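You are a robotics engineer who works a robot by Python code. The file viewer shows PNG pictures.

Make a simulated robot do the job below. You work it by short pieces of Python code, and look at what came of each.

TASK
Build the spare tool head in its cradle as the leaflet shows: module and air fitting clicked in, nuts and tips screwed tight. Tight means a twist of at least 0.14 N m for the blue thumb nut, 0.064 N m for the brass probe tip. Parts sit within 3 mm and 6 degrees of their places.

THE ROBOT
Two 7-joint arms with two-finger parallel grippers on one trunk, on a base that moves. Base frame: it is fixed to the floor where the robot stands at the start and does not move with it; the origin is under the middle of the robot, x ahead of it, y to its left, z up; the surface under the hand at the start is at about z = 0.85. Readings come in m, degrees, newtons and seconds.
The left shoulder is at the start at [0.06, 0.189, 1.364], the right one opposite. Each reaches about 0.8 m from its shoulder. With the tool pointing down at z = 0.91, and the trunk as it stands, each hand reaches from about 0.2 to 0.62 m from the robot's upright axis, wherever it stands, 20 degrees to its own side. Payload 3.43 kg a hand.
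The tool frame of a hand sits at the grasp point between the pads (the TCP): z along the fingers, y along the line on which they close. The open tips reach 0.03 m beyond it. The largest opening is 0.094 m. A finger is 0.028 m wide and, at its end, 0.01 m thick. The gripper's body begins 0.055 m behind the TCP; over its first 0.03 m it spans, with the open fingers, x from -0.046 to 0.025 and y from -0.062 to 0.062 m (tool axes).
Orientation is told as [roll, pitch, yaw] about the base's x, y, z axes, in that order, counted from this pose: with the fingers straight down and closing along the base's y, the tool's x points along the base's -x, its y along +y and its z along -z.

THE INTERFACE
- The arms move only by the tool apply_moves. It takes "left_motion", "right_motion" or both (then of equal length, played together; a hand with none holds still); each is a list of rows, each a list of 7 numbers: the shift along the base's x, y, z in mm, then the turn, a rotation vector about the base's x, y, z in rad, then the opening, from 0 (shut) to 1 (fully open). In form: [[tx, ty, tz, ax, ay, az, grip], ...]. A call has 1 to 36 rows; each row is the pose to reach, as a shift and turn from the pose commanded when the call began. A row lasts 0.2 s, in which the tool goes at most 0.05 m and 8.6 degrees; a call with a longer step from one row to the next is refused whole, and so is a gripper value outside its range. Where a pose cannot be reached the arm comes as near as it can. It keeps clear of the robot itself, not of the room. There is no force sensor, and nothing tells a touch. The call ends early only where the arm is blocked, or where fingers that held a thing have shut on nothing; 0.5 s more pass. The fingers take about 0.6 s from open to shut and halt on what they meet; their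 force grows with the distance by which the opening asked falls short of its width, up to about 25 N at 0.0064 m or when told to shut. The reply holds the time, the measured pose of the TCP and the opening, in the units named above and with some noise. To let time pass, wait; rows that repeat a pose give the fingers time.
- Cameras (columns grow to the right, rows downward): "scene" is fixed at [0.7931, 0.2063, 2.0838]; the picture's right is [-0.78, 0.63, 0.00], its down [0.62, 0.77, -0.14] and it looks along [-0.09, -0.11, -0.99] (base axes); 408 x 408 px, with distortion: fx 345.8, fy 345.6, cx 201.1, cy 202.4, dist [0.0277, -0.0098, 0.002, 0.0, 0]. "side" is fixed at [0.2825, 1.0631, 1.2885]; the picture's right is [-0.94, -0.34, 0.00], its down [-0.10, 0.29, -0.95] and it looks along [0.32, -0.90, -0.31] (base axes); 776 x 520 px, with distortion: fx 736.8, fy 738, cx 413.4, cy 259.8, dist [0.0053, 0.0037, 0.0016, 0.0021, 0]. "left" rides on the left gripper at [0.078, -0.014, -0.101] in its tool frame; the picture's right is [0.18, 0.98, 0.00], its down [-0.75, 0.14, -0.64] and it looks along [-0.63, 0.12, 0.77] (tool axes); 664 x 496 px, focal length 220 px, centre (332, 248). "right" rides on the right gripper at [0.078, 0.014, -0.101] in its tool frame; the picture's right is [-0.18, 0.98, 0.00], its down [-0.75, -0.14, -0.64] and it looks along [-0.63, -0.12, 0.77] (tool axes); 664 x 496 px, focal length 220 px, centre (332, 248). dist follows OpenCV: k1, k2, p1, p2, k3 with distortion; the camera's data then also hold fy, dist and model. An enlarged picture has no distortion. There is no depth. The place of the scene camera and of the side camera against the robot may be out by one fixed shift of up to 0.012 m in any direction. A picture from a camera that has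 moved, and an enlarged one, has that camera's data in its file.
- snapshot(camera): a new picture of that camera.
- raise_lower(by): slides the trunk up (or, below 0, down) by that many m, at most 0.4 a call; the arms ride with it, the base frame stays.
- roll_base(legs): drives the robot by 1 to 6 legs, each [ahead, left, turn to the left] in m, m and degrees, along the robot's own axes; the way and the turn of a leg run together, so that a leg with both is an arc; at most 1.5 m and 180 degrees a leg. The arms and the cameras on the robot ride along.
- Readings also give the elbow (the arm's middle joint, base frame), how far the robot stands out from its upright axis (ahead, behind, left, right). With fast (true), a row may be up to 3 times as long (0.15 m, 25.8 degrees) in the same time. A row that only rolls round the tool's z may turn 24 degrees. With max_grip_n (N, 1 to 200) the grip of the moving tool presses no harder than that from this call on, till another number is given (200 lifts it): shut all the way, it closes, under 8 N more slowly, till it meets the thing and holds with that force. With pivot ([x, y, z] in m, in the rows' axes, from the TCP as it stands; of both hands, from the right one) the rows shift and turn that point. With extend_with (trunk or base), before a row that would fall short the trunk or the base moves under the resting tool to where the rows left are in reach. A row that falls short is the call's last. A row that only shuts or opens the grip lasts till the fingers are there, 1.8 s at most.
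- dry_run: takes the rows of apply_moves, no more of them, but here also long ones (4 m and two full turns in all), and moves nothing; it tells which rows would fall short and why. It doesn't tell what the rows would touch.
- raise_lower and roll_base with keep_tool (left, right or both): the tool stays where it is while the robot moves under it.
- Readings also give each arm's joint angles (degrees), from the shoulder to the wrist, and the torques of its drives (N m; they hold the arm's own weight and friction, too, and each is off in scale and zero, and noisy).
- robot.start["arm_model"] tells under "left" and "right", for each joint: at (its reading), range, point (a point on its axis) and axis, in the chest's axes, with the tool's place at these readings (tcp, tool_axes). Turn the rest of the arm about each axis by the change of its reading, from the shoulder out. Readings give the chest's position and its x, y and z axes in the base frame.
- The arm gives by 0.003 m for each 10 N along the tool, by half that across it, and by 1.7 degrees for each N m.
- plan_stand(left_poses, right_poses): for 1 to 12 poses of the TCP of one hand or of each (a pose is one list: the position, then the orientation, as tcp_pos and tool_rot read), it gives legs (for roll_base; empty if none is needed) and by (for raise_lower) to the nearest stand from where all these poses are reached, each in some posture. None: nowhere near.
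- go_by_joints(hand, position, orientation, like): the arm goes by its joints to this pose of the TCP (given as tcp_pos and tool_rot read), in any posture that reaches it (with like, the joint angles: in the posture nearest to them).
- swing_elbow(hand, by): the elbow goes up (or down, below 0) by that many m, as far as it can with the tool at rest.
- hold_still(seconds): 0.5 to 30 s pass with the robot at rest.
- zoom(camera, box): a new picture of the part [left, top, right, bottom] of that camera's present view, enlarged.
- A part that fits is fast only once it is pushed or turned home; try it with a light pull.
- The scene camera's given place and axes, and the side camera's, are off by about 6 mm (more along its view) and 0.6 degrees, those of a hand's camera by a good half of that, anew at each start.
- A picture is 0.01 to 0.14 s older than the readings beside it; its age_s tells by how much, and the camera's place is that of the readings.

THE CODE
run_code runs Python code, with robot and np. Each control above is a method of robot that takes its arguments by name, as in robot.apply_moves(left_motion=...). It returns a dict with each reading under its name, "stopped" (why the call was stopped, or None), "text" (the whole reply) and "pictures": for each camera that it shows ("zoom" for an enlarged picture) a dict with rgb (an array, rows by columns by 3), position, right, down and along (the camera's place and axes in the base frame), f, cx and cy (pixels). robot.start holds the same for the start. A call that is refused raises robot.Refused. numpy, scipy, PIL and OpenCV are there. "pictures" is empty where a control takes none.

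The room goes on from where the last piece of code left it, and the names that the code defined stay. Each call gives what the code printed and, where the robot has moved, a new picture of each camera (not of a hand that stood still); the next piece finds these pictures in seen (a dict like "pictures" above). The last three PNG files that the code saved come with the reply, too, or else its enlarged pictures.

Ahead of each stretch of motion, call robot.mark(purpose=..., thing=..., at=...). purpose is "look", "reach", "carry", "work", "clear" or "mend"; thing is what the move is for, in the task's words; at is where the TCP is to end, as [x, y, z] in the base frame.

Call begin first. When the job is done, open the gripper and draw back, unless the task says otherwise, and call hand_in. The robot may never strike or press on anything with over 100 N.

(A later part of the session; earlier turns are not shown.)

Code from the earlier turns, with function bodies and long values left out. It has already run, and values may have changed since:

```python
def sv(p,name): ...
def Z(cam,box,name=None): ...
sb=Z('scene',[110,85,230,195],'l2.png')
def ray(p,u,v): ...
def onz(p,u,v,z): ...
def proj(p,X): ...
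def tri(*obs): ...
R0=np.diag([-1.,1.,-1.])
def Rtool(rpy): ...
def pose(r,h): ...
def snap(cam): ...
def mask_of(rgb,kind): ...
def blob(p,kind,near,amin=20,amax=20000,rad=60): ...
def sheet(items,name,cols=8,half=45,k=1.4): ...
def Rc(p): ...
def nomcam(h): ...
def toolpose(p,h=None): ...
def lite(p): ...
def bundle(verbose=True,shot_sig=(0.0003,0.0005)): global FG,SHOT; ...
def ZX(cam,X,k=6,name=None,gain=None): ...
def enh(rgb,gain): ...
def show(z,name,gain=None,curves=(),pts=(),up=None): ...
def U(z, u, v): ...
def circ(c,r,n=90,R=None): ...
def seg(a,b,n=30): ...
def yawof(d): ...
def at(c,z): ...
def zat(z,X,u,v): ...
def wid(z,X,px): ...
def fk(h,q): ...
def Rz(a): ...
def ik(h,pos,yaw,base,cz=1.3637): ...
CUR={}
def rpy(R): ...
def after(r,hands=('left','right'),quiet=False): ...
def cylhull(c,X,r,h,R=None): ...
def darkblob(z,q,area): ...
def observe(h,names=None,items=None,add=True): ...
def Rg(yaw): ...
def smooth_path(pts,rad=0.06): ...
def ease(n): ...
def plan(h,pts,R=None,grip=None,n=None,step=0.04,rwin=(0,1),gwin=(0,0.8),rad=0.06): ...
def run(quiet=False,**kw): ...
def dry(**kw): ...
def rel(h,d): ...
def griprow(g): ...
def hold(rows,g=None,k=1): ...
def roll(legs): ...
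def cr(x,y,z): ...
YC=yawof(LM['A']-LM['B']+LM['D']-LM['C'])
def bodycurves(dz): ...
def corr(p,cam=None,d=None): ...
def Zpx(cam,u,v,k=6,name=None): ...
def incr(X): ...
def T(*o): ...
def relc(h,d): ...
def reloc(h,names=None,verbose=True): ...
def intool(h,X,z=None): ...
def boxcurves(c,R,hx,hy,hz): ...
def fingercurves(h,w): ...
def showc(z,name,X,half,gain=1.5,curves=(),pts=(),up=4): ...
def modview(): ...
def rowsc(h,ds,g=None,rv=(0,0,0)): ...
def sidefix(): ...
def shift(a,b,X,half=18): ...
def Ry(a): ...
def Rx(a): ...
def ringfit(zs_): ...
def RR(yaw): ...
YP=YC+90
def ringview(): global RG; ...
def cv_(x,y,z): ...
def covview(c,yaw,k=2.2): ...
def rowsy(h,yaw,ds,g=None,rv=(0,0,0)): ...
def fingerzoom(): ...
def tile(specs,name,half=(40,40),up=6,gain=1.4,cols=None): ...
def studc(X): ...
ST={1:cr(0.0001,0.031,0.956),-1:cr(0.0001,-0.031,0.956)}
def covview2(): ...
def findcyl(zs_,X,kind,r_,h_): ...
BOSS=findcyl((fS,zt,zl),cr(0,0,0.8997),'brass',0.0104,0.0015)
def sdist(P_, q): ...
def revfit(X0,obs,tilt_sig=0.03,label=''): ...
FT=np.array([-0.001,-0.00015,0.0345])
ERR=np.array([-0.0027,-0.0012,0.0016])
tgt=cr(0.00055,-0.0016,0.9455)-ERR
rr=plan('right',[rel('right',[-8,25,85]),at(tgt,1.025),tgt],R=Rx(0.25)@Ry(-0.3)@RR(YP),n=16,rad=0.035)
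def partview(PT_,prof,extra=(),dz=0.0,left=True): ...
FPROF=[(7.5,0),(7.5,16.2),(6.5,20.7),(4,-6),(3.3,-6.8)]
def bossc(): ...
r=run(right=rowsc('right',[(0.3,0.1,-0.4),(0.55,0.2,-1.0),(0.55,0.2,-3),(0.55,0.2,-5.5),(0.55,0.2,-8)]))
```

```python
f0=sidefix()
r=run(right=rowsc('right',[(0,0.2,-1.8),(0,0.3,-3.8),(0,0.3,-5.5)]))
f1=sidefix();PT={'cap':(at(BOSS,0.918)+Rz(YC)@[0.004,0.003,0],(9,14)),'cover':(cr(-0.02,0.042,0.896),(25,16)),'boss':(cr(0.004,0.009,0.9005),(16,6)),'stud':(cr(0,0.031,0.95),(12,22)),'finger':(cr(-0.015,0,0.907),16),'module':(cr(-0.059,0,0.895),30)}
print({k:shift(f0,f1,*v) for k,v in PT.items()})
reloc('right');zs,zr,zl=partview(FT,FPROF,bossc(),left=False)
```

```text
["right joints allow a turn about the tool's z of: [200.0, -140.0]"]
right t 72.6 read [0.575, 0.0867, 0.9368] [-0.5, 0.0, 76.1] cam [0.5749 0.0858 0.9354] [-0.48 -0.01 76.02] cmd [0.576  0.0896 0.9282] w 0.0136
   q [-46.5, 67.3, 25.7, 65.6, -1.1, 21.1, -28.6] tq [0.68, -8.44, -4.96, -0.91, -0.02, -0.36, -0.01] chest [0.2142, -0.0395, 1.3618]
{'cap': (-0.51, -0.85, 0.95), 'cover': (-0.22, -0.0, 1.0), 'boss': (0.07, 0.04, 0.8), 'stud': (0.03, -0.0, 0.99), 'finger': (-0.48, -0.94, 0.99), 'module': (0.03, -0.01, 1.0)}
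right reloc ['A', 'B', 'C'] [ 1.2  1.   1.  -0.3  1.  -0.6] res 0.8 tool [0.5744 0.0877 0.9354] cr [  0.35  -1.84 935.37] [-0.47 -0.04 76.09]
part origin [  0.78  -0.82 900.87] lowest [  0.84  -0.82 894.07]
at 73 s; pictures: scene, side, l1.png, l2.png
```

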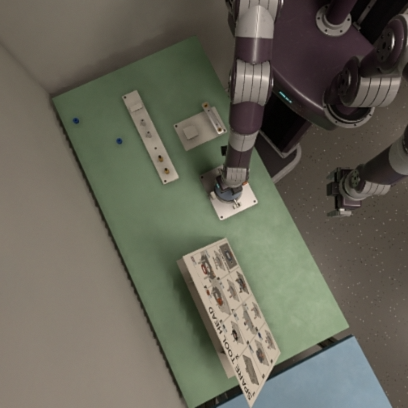

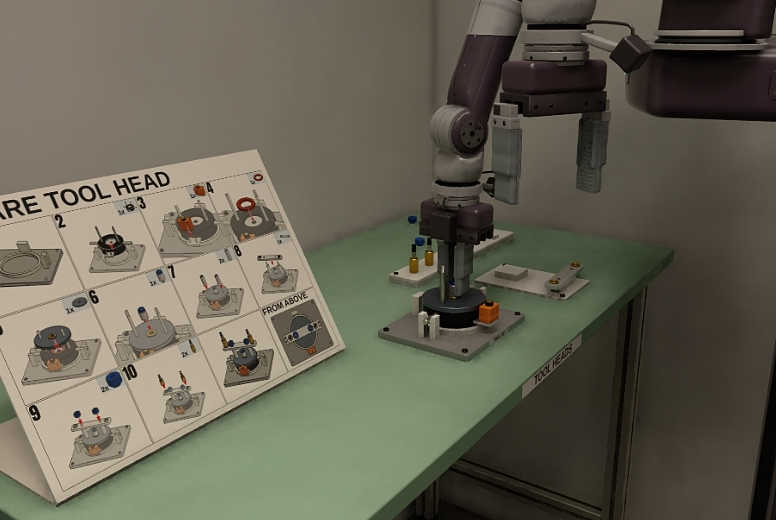

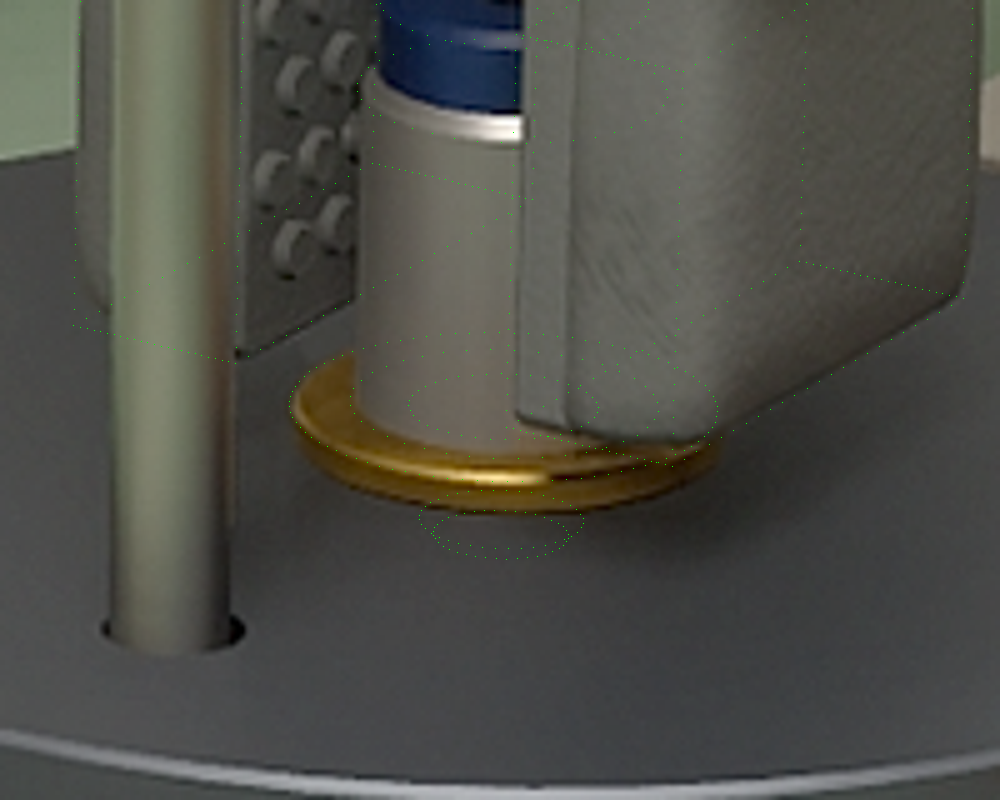

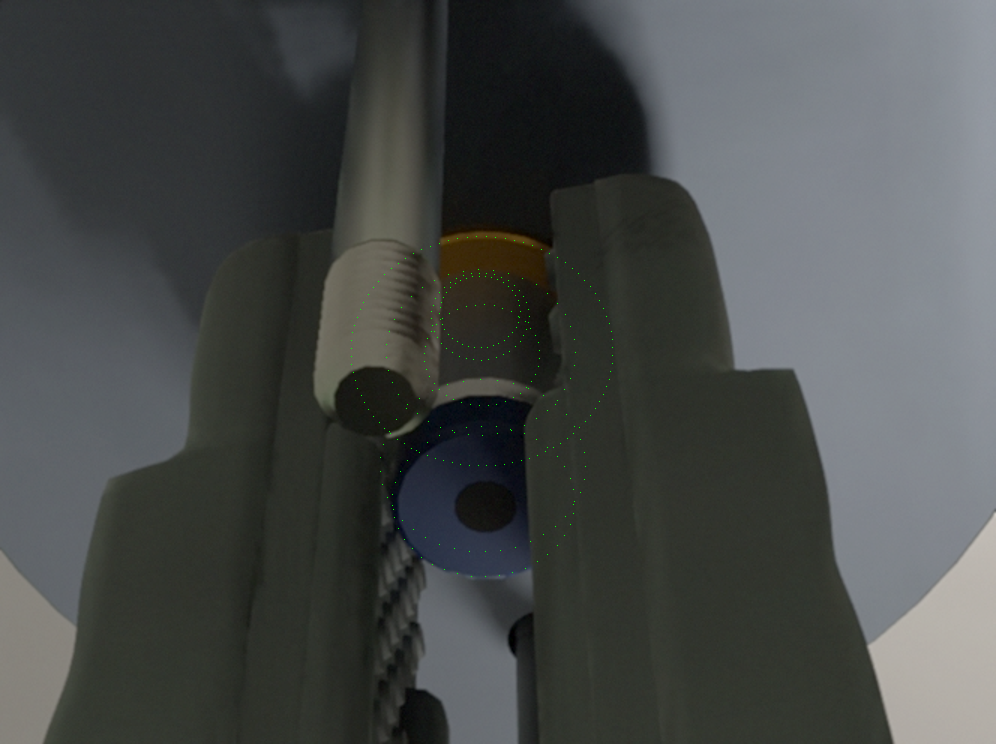

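```python
r=run(right=rowsc('right',[(0,0,3),(0,0,5.8),(0,0,7.5)]))
f2=sidefix();print({k:shift(f1,f2,*v) for k,v in PT.items()});show(f2,'l1.png',1.5)
```

```text
["right joints allow a turn about the tool's z of: [200.0, -140.0]"]
right t 73.5 read [0.5748, 0.0868, 0.9372] [-0.4, 0.1, 76.0] cam [0.5751 0.0863 0.9358] [-0.39  0.04 76.08] cmd [0.576  0.0896 0.9357] w 0.0136
   q [-46.5, 66.9, 25.9, 66.0, -1.0, 21.0, -28.7] tq [0.54, -15.09, -9.12, -1.91, -0.04, 0.06, -0.01] chest [0.2151, -0.0385, 1.3611]
{'cap': (0.06, 0.23, 0.98), 'cover': (0.12, 0.23, 0.96), 'boss': (0.24, 0.24, 0.97), 'stud': (0.01, 0.01, 0.99), 'finger': (0.12, 0.18, 0.99), 'module': (0.01, -0.0, 1.0)}
at 74 s; pictures: scene, side, l1.png
```

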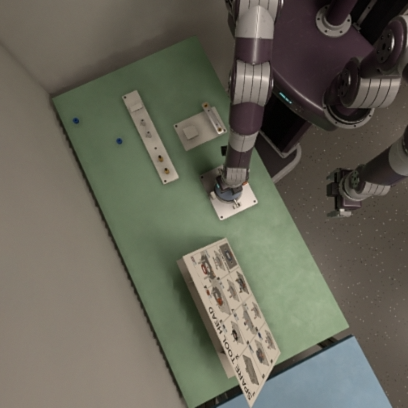

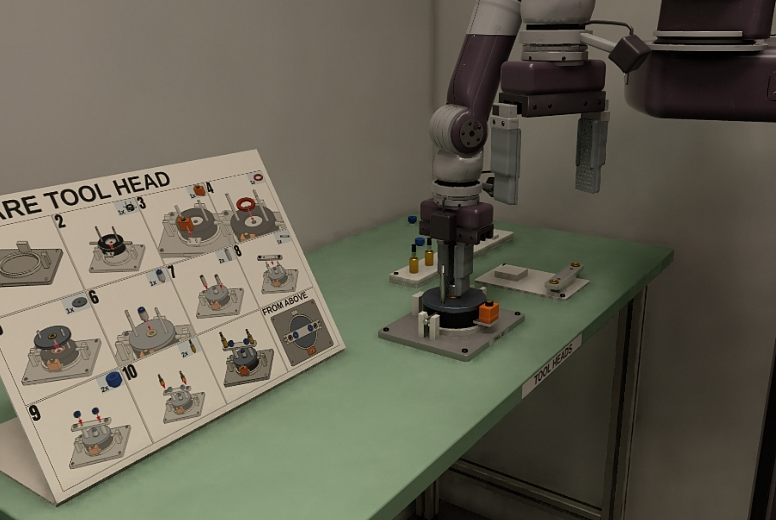

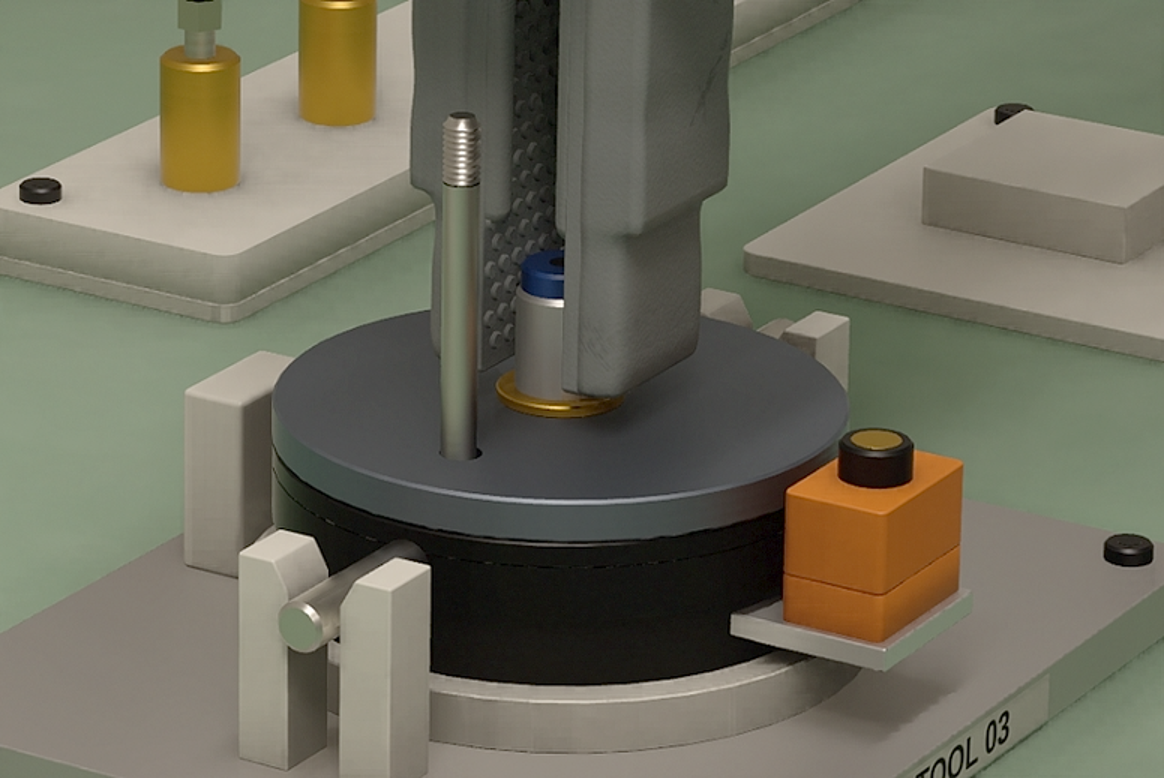

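```python
r=run(right=rowsc('right',[(0,0,0.8),(0,0,1.5)]))
f2=sidefix();print({k:shift(f1,f2,*v) for k,v in PT.items()});show(f2,'l1.png',1.5)
```

```text
["right joints allow a turn about the tool's z of: [200.0, -140.0]"]
right t 74.4 read [0.5741, 0.0869, 0.9399] [-0.5, 0.1, 76.1] cam [0.5749 0.0875 0.9365] [-0.52  0.07 76.06] cmd [0.576  0.0896 0.9372] w 0.0136
   q [-46.5, 66.4, 26.0, 66.3, -1.0, 20.8, -28.6] tq [0.73, -15.24, -8.72, -1.63, 0.07, 0.09, -0.08] chest [0.2149, -0.0386, 1.3613]
{'cap': (0.34, 2.23, 0.97), 'cover': (1.91, 2.12, 0.94), 'boss': (0.5, 2.21, 0.96), 'stud': (0.01, 0.01, 0.99), 'finger': (0.32, 2.15, 0.99), 'module': (0.0, -0.0, 1.0)}
at 74 s; pictures: scene, side, l1.png
```

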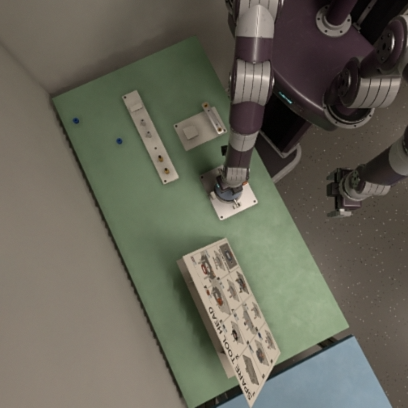

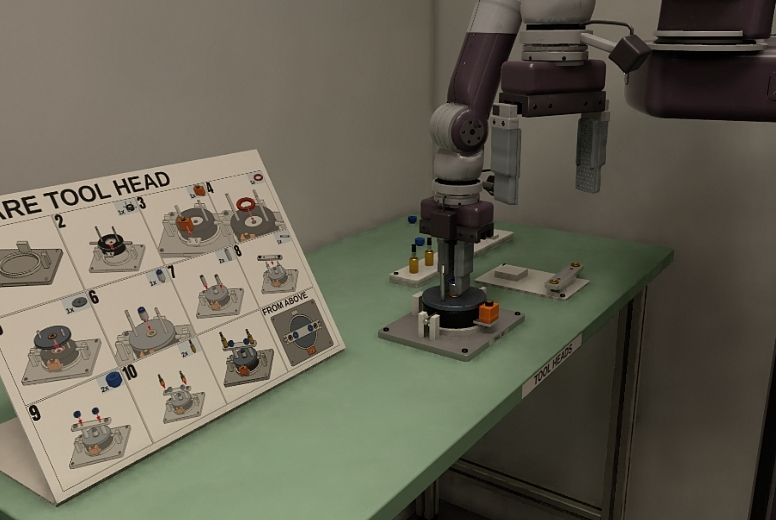

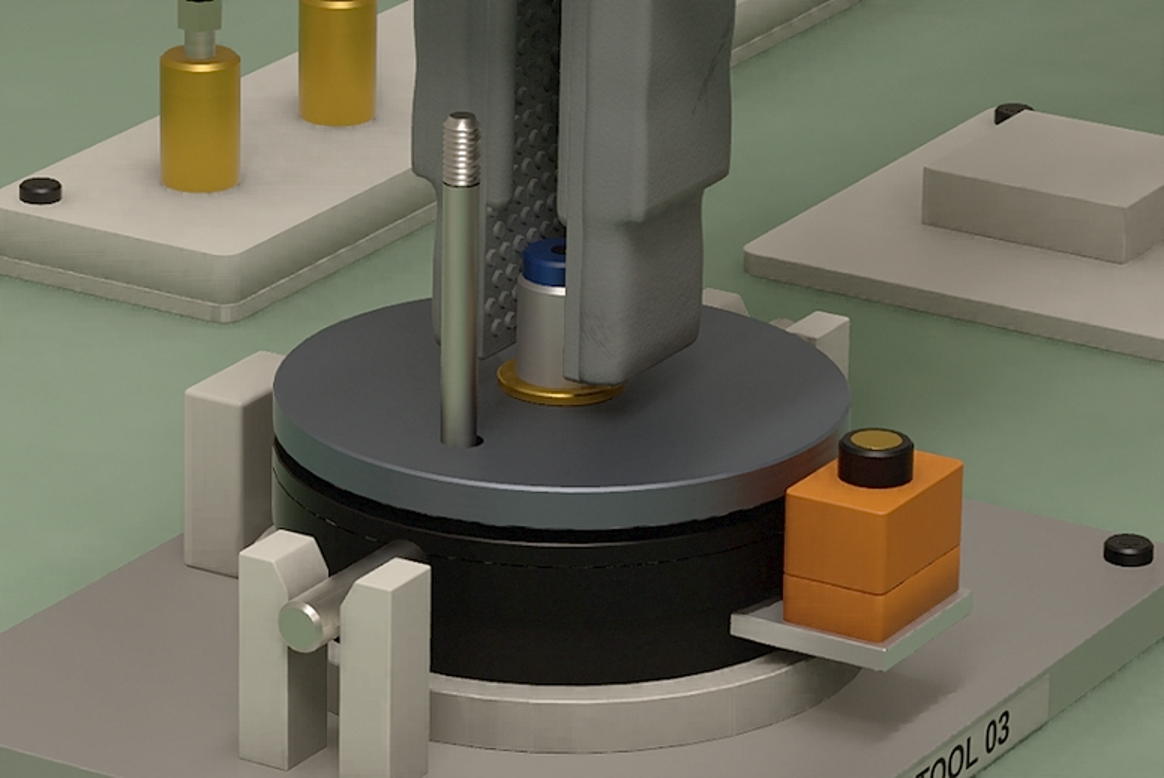

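```python
ts=ZX('side',[0.675,-0.21,0.885],6)
r=run(right=rowsc('right',[(0.2,0,-1.6),(0.2,0,-3.6)]),quiet=True)
robot.mark(purpose='clear',thing='air fitting',at=list(cr(0,0,1.02)))
r=run(right=griprow(0.3),quiet=True)
sq=ZX('scene',[0.68,-0.19,0.9],4)
SP1=onz(corr(sb),130,177,0.902);SP2=onz(corr(sb),110,137,0.902);print(SP1,SP2)
SP1=np.array([0.6675,-0.2423,0.902]);SP2=np.array([0.6561,-0.2905,0.902])
robot.mark(purpose='reach',thing='first spacer',at=list(at(SP1,0.910)))
E2=np.array([-0.0018,-0.0022,0.0005])
rr=plan('right',[relc('right',[3,0,88]),at(SP1-E2,1.005),at(SP1-E2,0.938)],R=RR(YP),rwin=(0.14,0.93),rad=0.04);print(len(rr))
r=run(right=rr)
reloc('right',['A','B','C','D','E','F','G','b1','b2'])
def spc(X): return [circ(X,0.007,50),circ(X,0.0034,30),circ(X-[0,0,0.0388],0.007,50)]
zr=ZX('right',SP1,4);show(zr,'l2.png',1.5,spc(SP1)+spc(SP2));print(intool('right',SP1)*1000)
zs=showc(ZX('side',SP1,6),'l1.png',SP1,(140,130),1.5,spc(SP1)+spc(SP2)+fingercurves('right',r['right_grip_width']))
f2=sidefix();print({k:shift(f1,f2,*v) for k,v in PT.items()});show(f2,'l3.png',1.5,bodycurves(-0.002))
```

```text
["right joints allow a turn about the tool's z of: [200.0, -140.0]"]
["right joints allow a turn about the tool's z of: [200.0, -140.0]"]
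[ 0.6668 -0.2431  0.902 ] [ 0.6559 -0.2906  0.902 ]
16
["right joints allow a turn about the tool's z of: [250.0, -90.0]"]
right t 79.3 read [0.6676, -0.2431, 0.9404] [-0.4, 0.2, 76.1] cam [ 0.667  -0.2426  0.9392] [-0.33  0.06 76.04] cmd [ 0.6693 -0.2401  0.938 ] w 0.0286
   q [2.1, 59.9, 32.1, 74.5, -0.5, 13.0, -77.7] tq [0.66, -13.56, -8.05, -1.57, -0.06, -0.09, -0.02] chest [0.2145, -0.0389, 1.3614]
right reloc ['B', 'b1'] [ 0.3  0.4 -0.3 -0.5  0.4  0. ] res 0.5 tool [ 0.6668 -0.2424  0.9398] cr [ 168.78 -300.36  939.77] [-0.31  0.03 76.05]
[-0.2499 -0.4742 37.77  ]
{'cap': (1.19, -0.66, 0.8), 'cover': (-1.42, -0.25, 0.93), 'boss': (0.03, -0.24, 0.89), 'stud': (0.09, 0.02, 0.93), 'finger': (-3.39, 3.39, 0.47), 'module': (0.04, -0.01, 1.0)}
at 79 s; pictures: scene, right, side, l2.png, l1.png, l3.png
```

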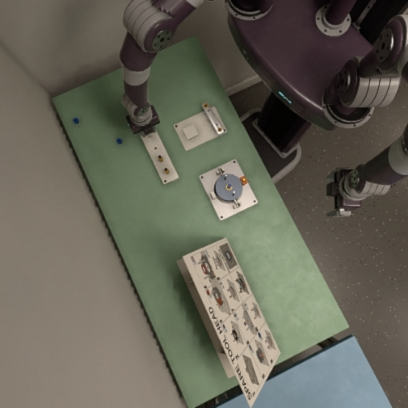

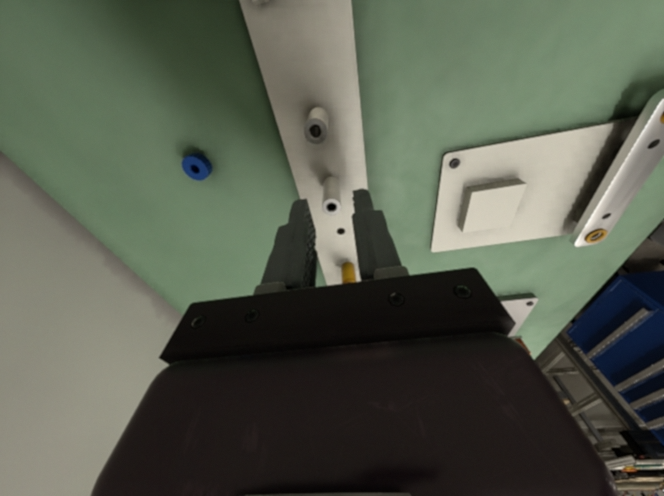

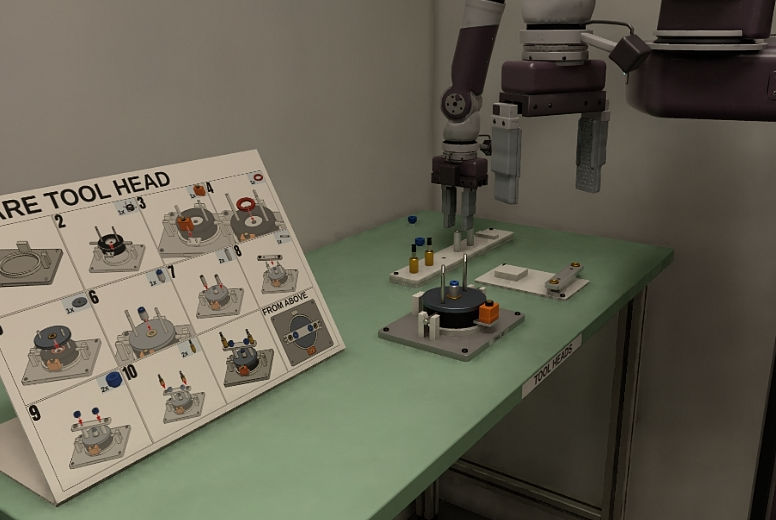

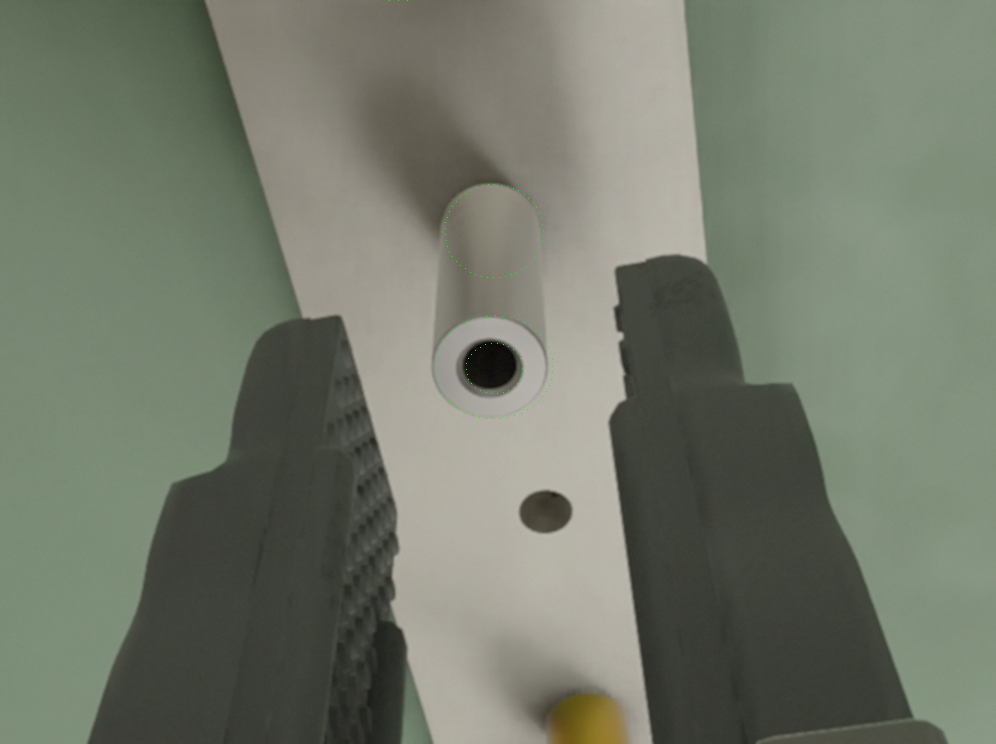

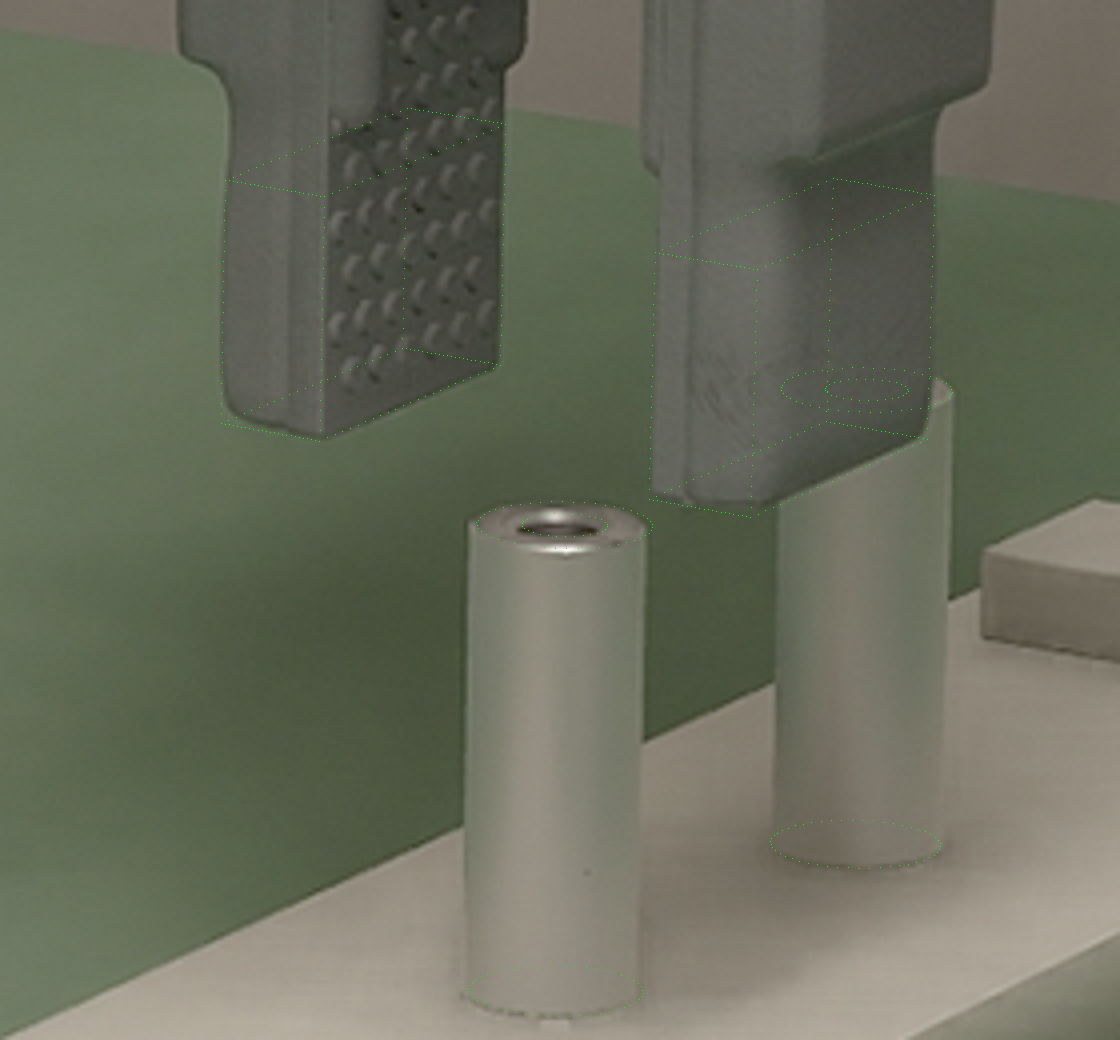

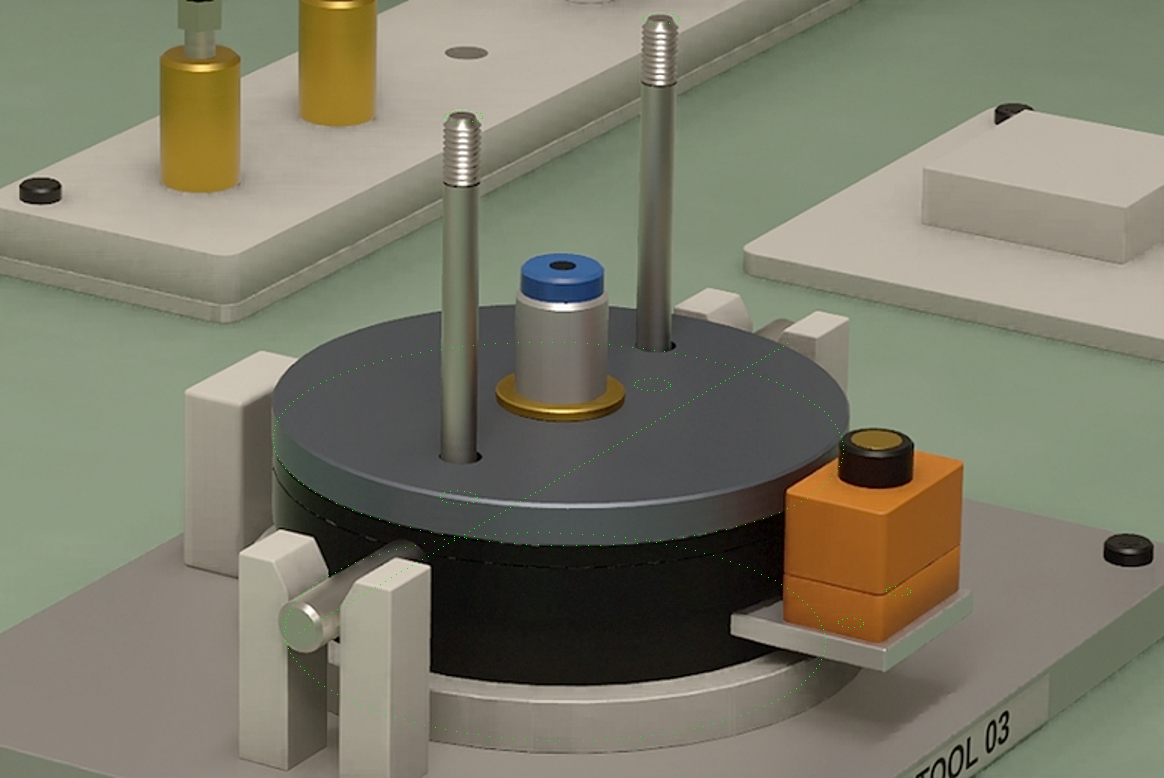

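```python
LMS=['A','B','C','D','E','F','G','b1','b2']
r=run(right=hold(plan('right',[relc('right',[0.7,0.1,-29.5])],n=5),0),max_grip_n=15)
robot.mark(purpose='carry',thing='first spacer',at=list(cr(0,0.031,0.946)))
r=run(right=[[0,0,z,0,0,0,0] for z in (3,12,26,42)])
reloc('right',LMS)
SPROF=[(7,0),(7,38.8),(3.4,38.8)];STL=np.array([-0.0002,0,0.047])
def partview(PT_,prof,extra=(),dz=0.0,left=True,half=(110,115),up=4):
    t,R=CUR['right'];X=t+R@PT_;Rv=R@R0
    cv=[circ(X+Rv[:,2]*zz/1000,r_/1000,40,Rv) for r_,zz in prof]+list(extra)
    zs=showc(ZX('side',X,6),'l1.png',X+[0,0,dz],half,1.5,cv+fingercurves('right',r['right_grip_width']),up=up);zr=ZX('right',X+[0,0,dz],6);show(zr,'l2.png',1.5,cv)
    zl=showc(ZX('left',X,6),'l3.png',X,(100,80),1.5,cv,up=5) if left else None
    print('part origin',incr(X),'lowest',incr(X+Rv[:,2]*min(p[1] for p in prof)/1000));return zs,zr,zl
zs,zr,zl=partview(STL,SPROF,dz=0.018,left=False)
```

```text
["right joints allow a turn about the tool's z of: [250.0, -90.0]"]
right t 81.8 read [0.6693, -0.2437, 0.9106] [-0.3, 0.2, 76.0] cam [ 0.6679 -0.2437  0.9096] [-0.24  0.29 75.91] cmd [ 0.67   -0.2402  0.9085] w 0.0131
   q [2.0, 66.1, 31.2, 69.6, -1.1, 12.9, -76.9] tq [0.23, -13.37, -7.46, -1.1, 0.11, 0.1, -0.07] chest [0.2145, -0.0388, 1.3614]
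["right joints allow a turn about the tool's z of: [250.0, -90.0]"]
right t 83.1 read [0.6677, -0.2418, 0.9529] [-0.3, 0.2, 76.0] cam [ 0.6668 -0.2413  0.9512] [-0.08  0.31 76.02] cmd [ 0.67   -0.2402  0.9505] w 0.0131
   q [1.9, 57.8, 32.2, 75.9, -0.9, 14.0, -77.1] tq [0.88, -13.54, -8.51, -1.57, 0.03, 0.05, -0.07] chest [0.2144, -0.0387, 1.3614]
right reloc ['B', 'b1'] [-0.5  0.4 -0.1 -0.6 -0.1  0.2] res 1.0 tool [ 0.6674 -0.2413  0.9516] cr [ 169.13 -299.13  951.57] [-0.08  0.27 76.01]
part origin [ 169.2  -299.16  904.56] lowest [ 169.2  -299.16  904.56]
at 83 s; pictures: scene, right, side, l1.png, l2.png
```

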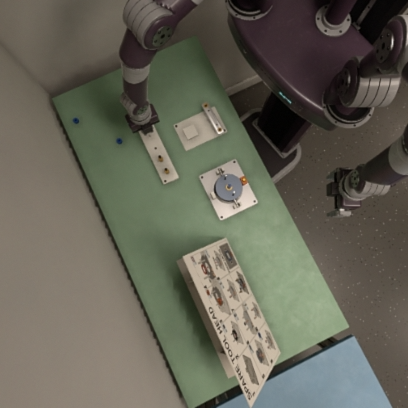

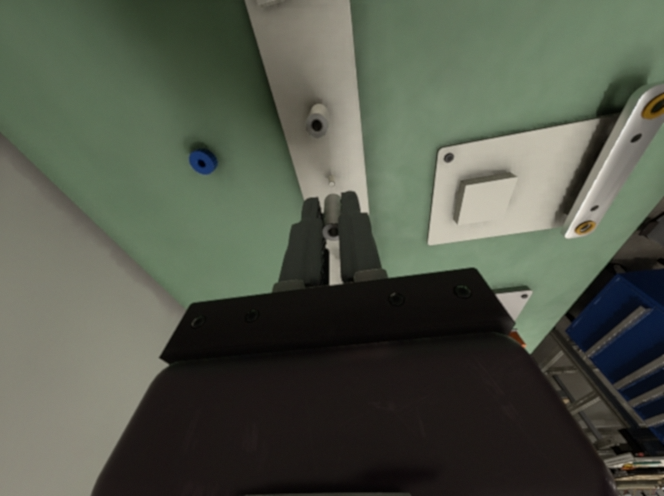

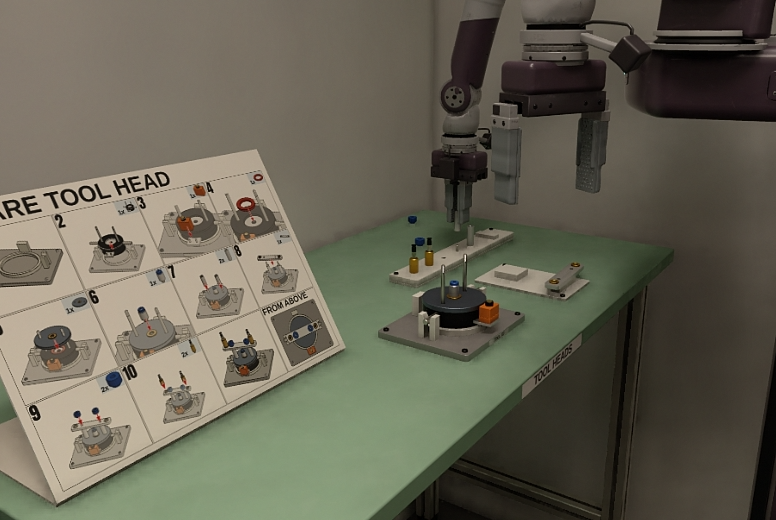

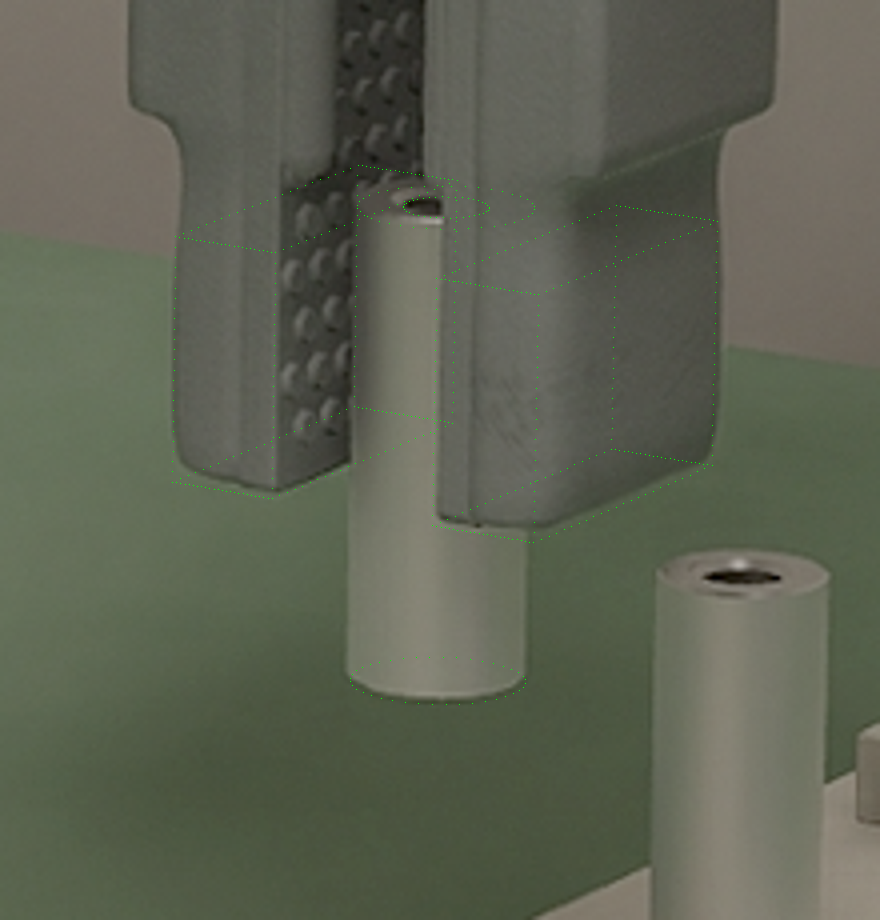

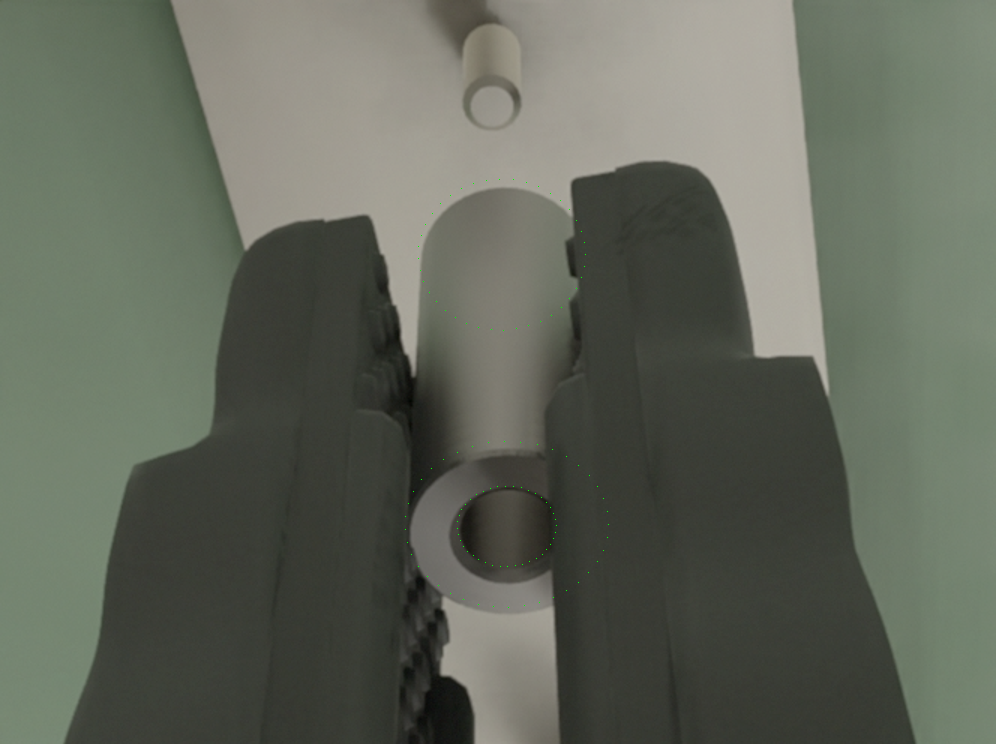

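```python
STL=np.array([-0.0009,0,0.047])
ERR=np.array([-0.0017,-0.0012,0.0014])
tgt=cr(0.0001,0.0302,1.0062)-ERR
rr=plan('right',[rel('right',[-10,35,80]),at(tgt,1.04),tgt],R=Rx(0.3)@Ry(-0.25)@RR(YP),n=16,rad=0.04)
r=run(right=rr)
reloc('right',LMS)
zs,zr,zl=partview(STL,SPROF,studc(ST[1])[:3]+studc(ST[-1])[:3],dz=0.008,left=False)
```

```text
["right joints allow a turn about the tool's z of: [200.0, -140.0]"]
right t 86.7 read [0.581, 0.1165, 1.0058] [-0.4, 0.2, 76.0] cam [0.5814 0.1177 1.0052] [-0.42  0.26 76.04] cmd [0.5835 0.1201 1.0048] w 0.0131
   q [-48.5, 58.5, 24.3, 67.5, -0.9, 29.5, -26.7] tq [0.19, -14.96, -9.7, -2.44, -0.06, -0.08, 0.0] chest [0.2141, -0.0382, 1.3617]
right reloc ['A', 'C', 'D'] [ 0.3  0.9  0.1 -0.4 -0.   0.3] res 0.4 tool [0.5815 0.1185 1.0057] cr [  -0.11   29.76 1005.69] [-0.41  0.24 76.03]
part origin [  0.23  30.46 958.69] lowest [  0.23  30.46 958.69]
at 87 s; pictures: scene, right, side, l1.png, l2.png
```

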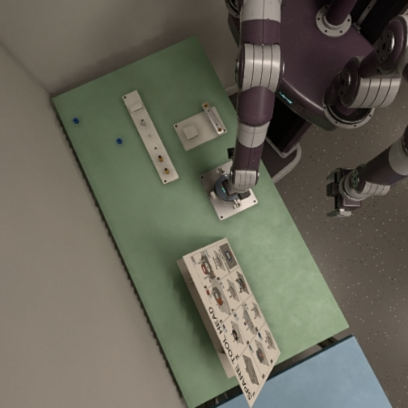

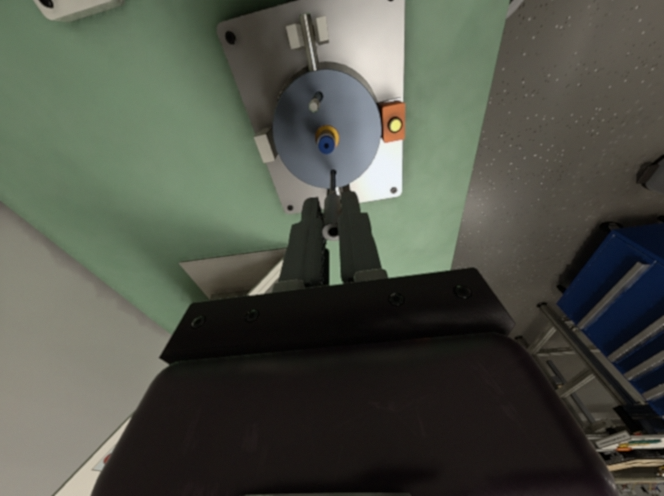

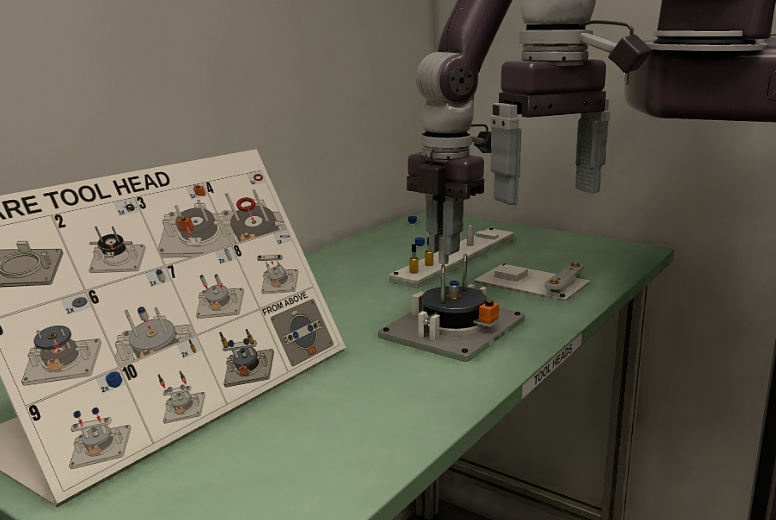

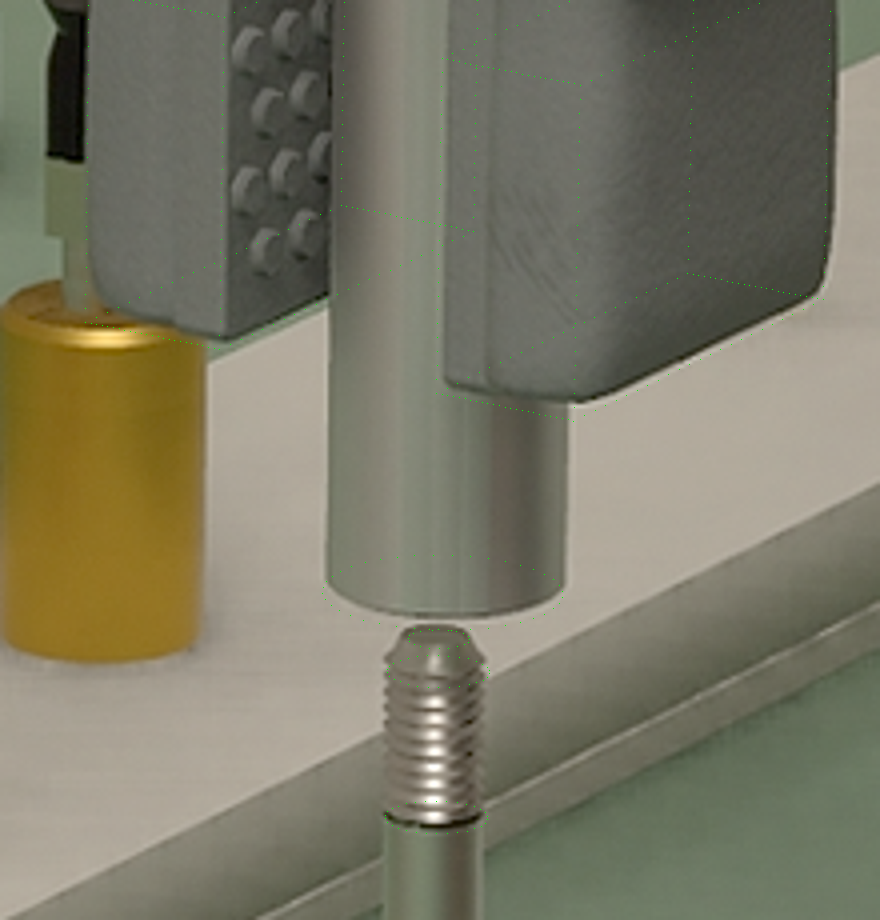

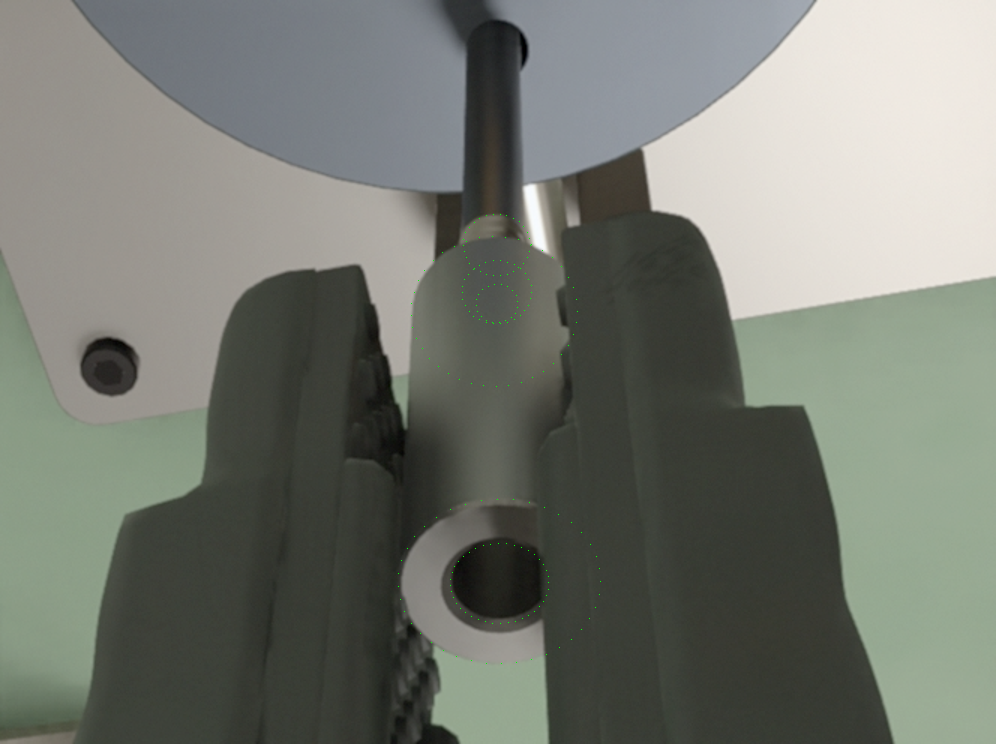

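```python
r=run(right=rowsc('right',[(0.15,0.4,-0.6),(0.25,0.7,-2),(0.25,0.7,-5),(0.25,0.7,-9)]))
reloc('right',LMS)
zs,zr,zl=partview(STL,SPROF,studc(ST[1])[:3],dz=0.008,left=False)
```

```text
["right joints allow a turn about the tool's z of: [200.0, -140.0]"]
right t 87.8 read [0.5831, 0.1178, 0.9973] [-0.4, 0.2, 76.0] cam [0.5827 0.1194 0.9958] [-0.53  0.22 76.07] cmd [0.5839 0.1207 0.9958] w 0.0131
   q [-48.5, 60.2, 24.2, 66.3, -1.0, 29.2, -26.6] tq [0.62, -15.47, -9.36, -2.16, 0.02, -0.06, -0.05] chest [0.214, -0.0381, 1.3617]
right reloc ['A', 'C', 'D'] [ 1.1  0.3 -0.9 -0.1  0.1  0.6] res 0.7 tool [0.5815 0.1196 0.9967] cr [ -0.36  30.8  996.73] [-0.51  0.21 76.05]
part origin [  0.06  31.52 949.73] lowest [  0.06  31.52 949.73]
at 88 s; pictures: scene, right, side, l1.png, l2.png
```

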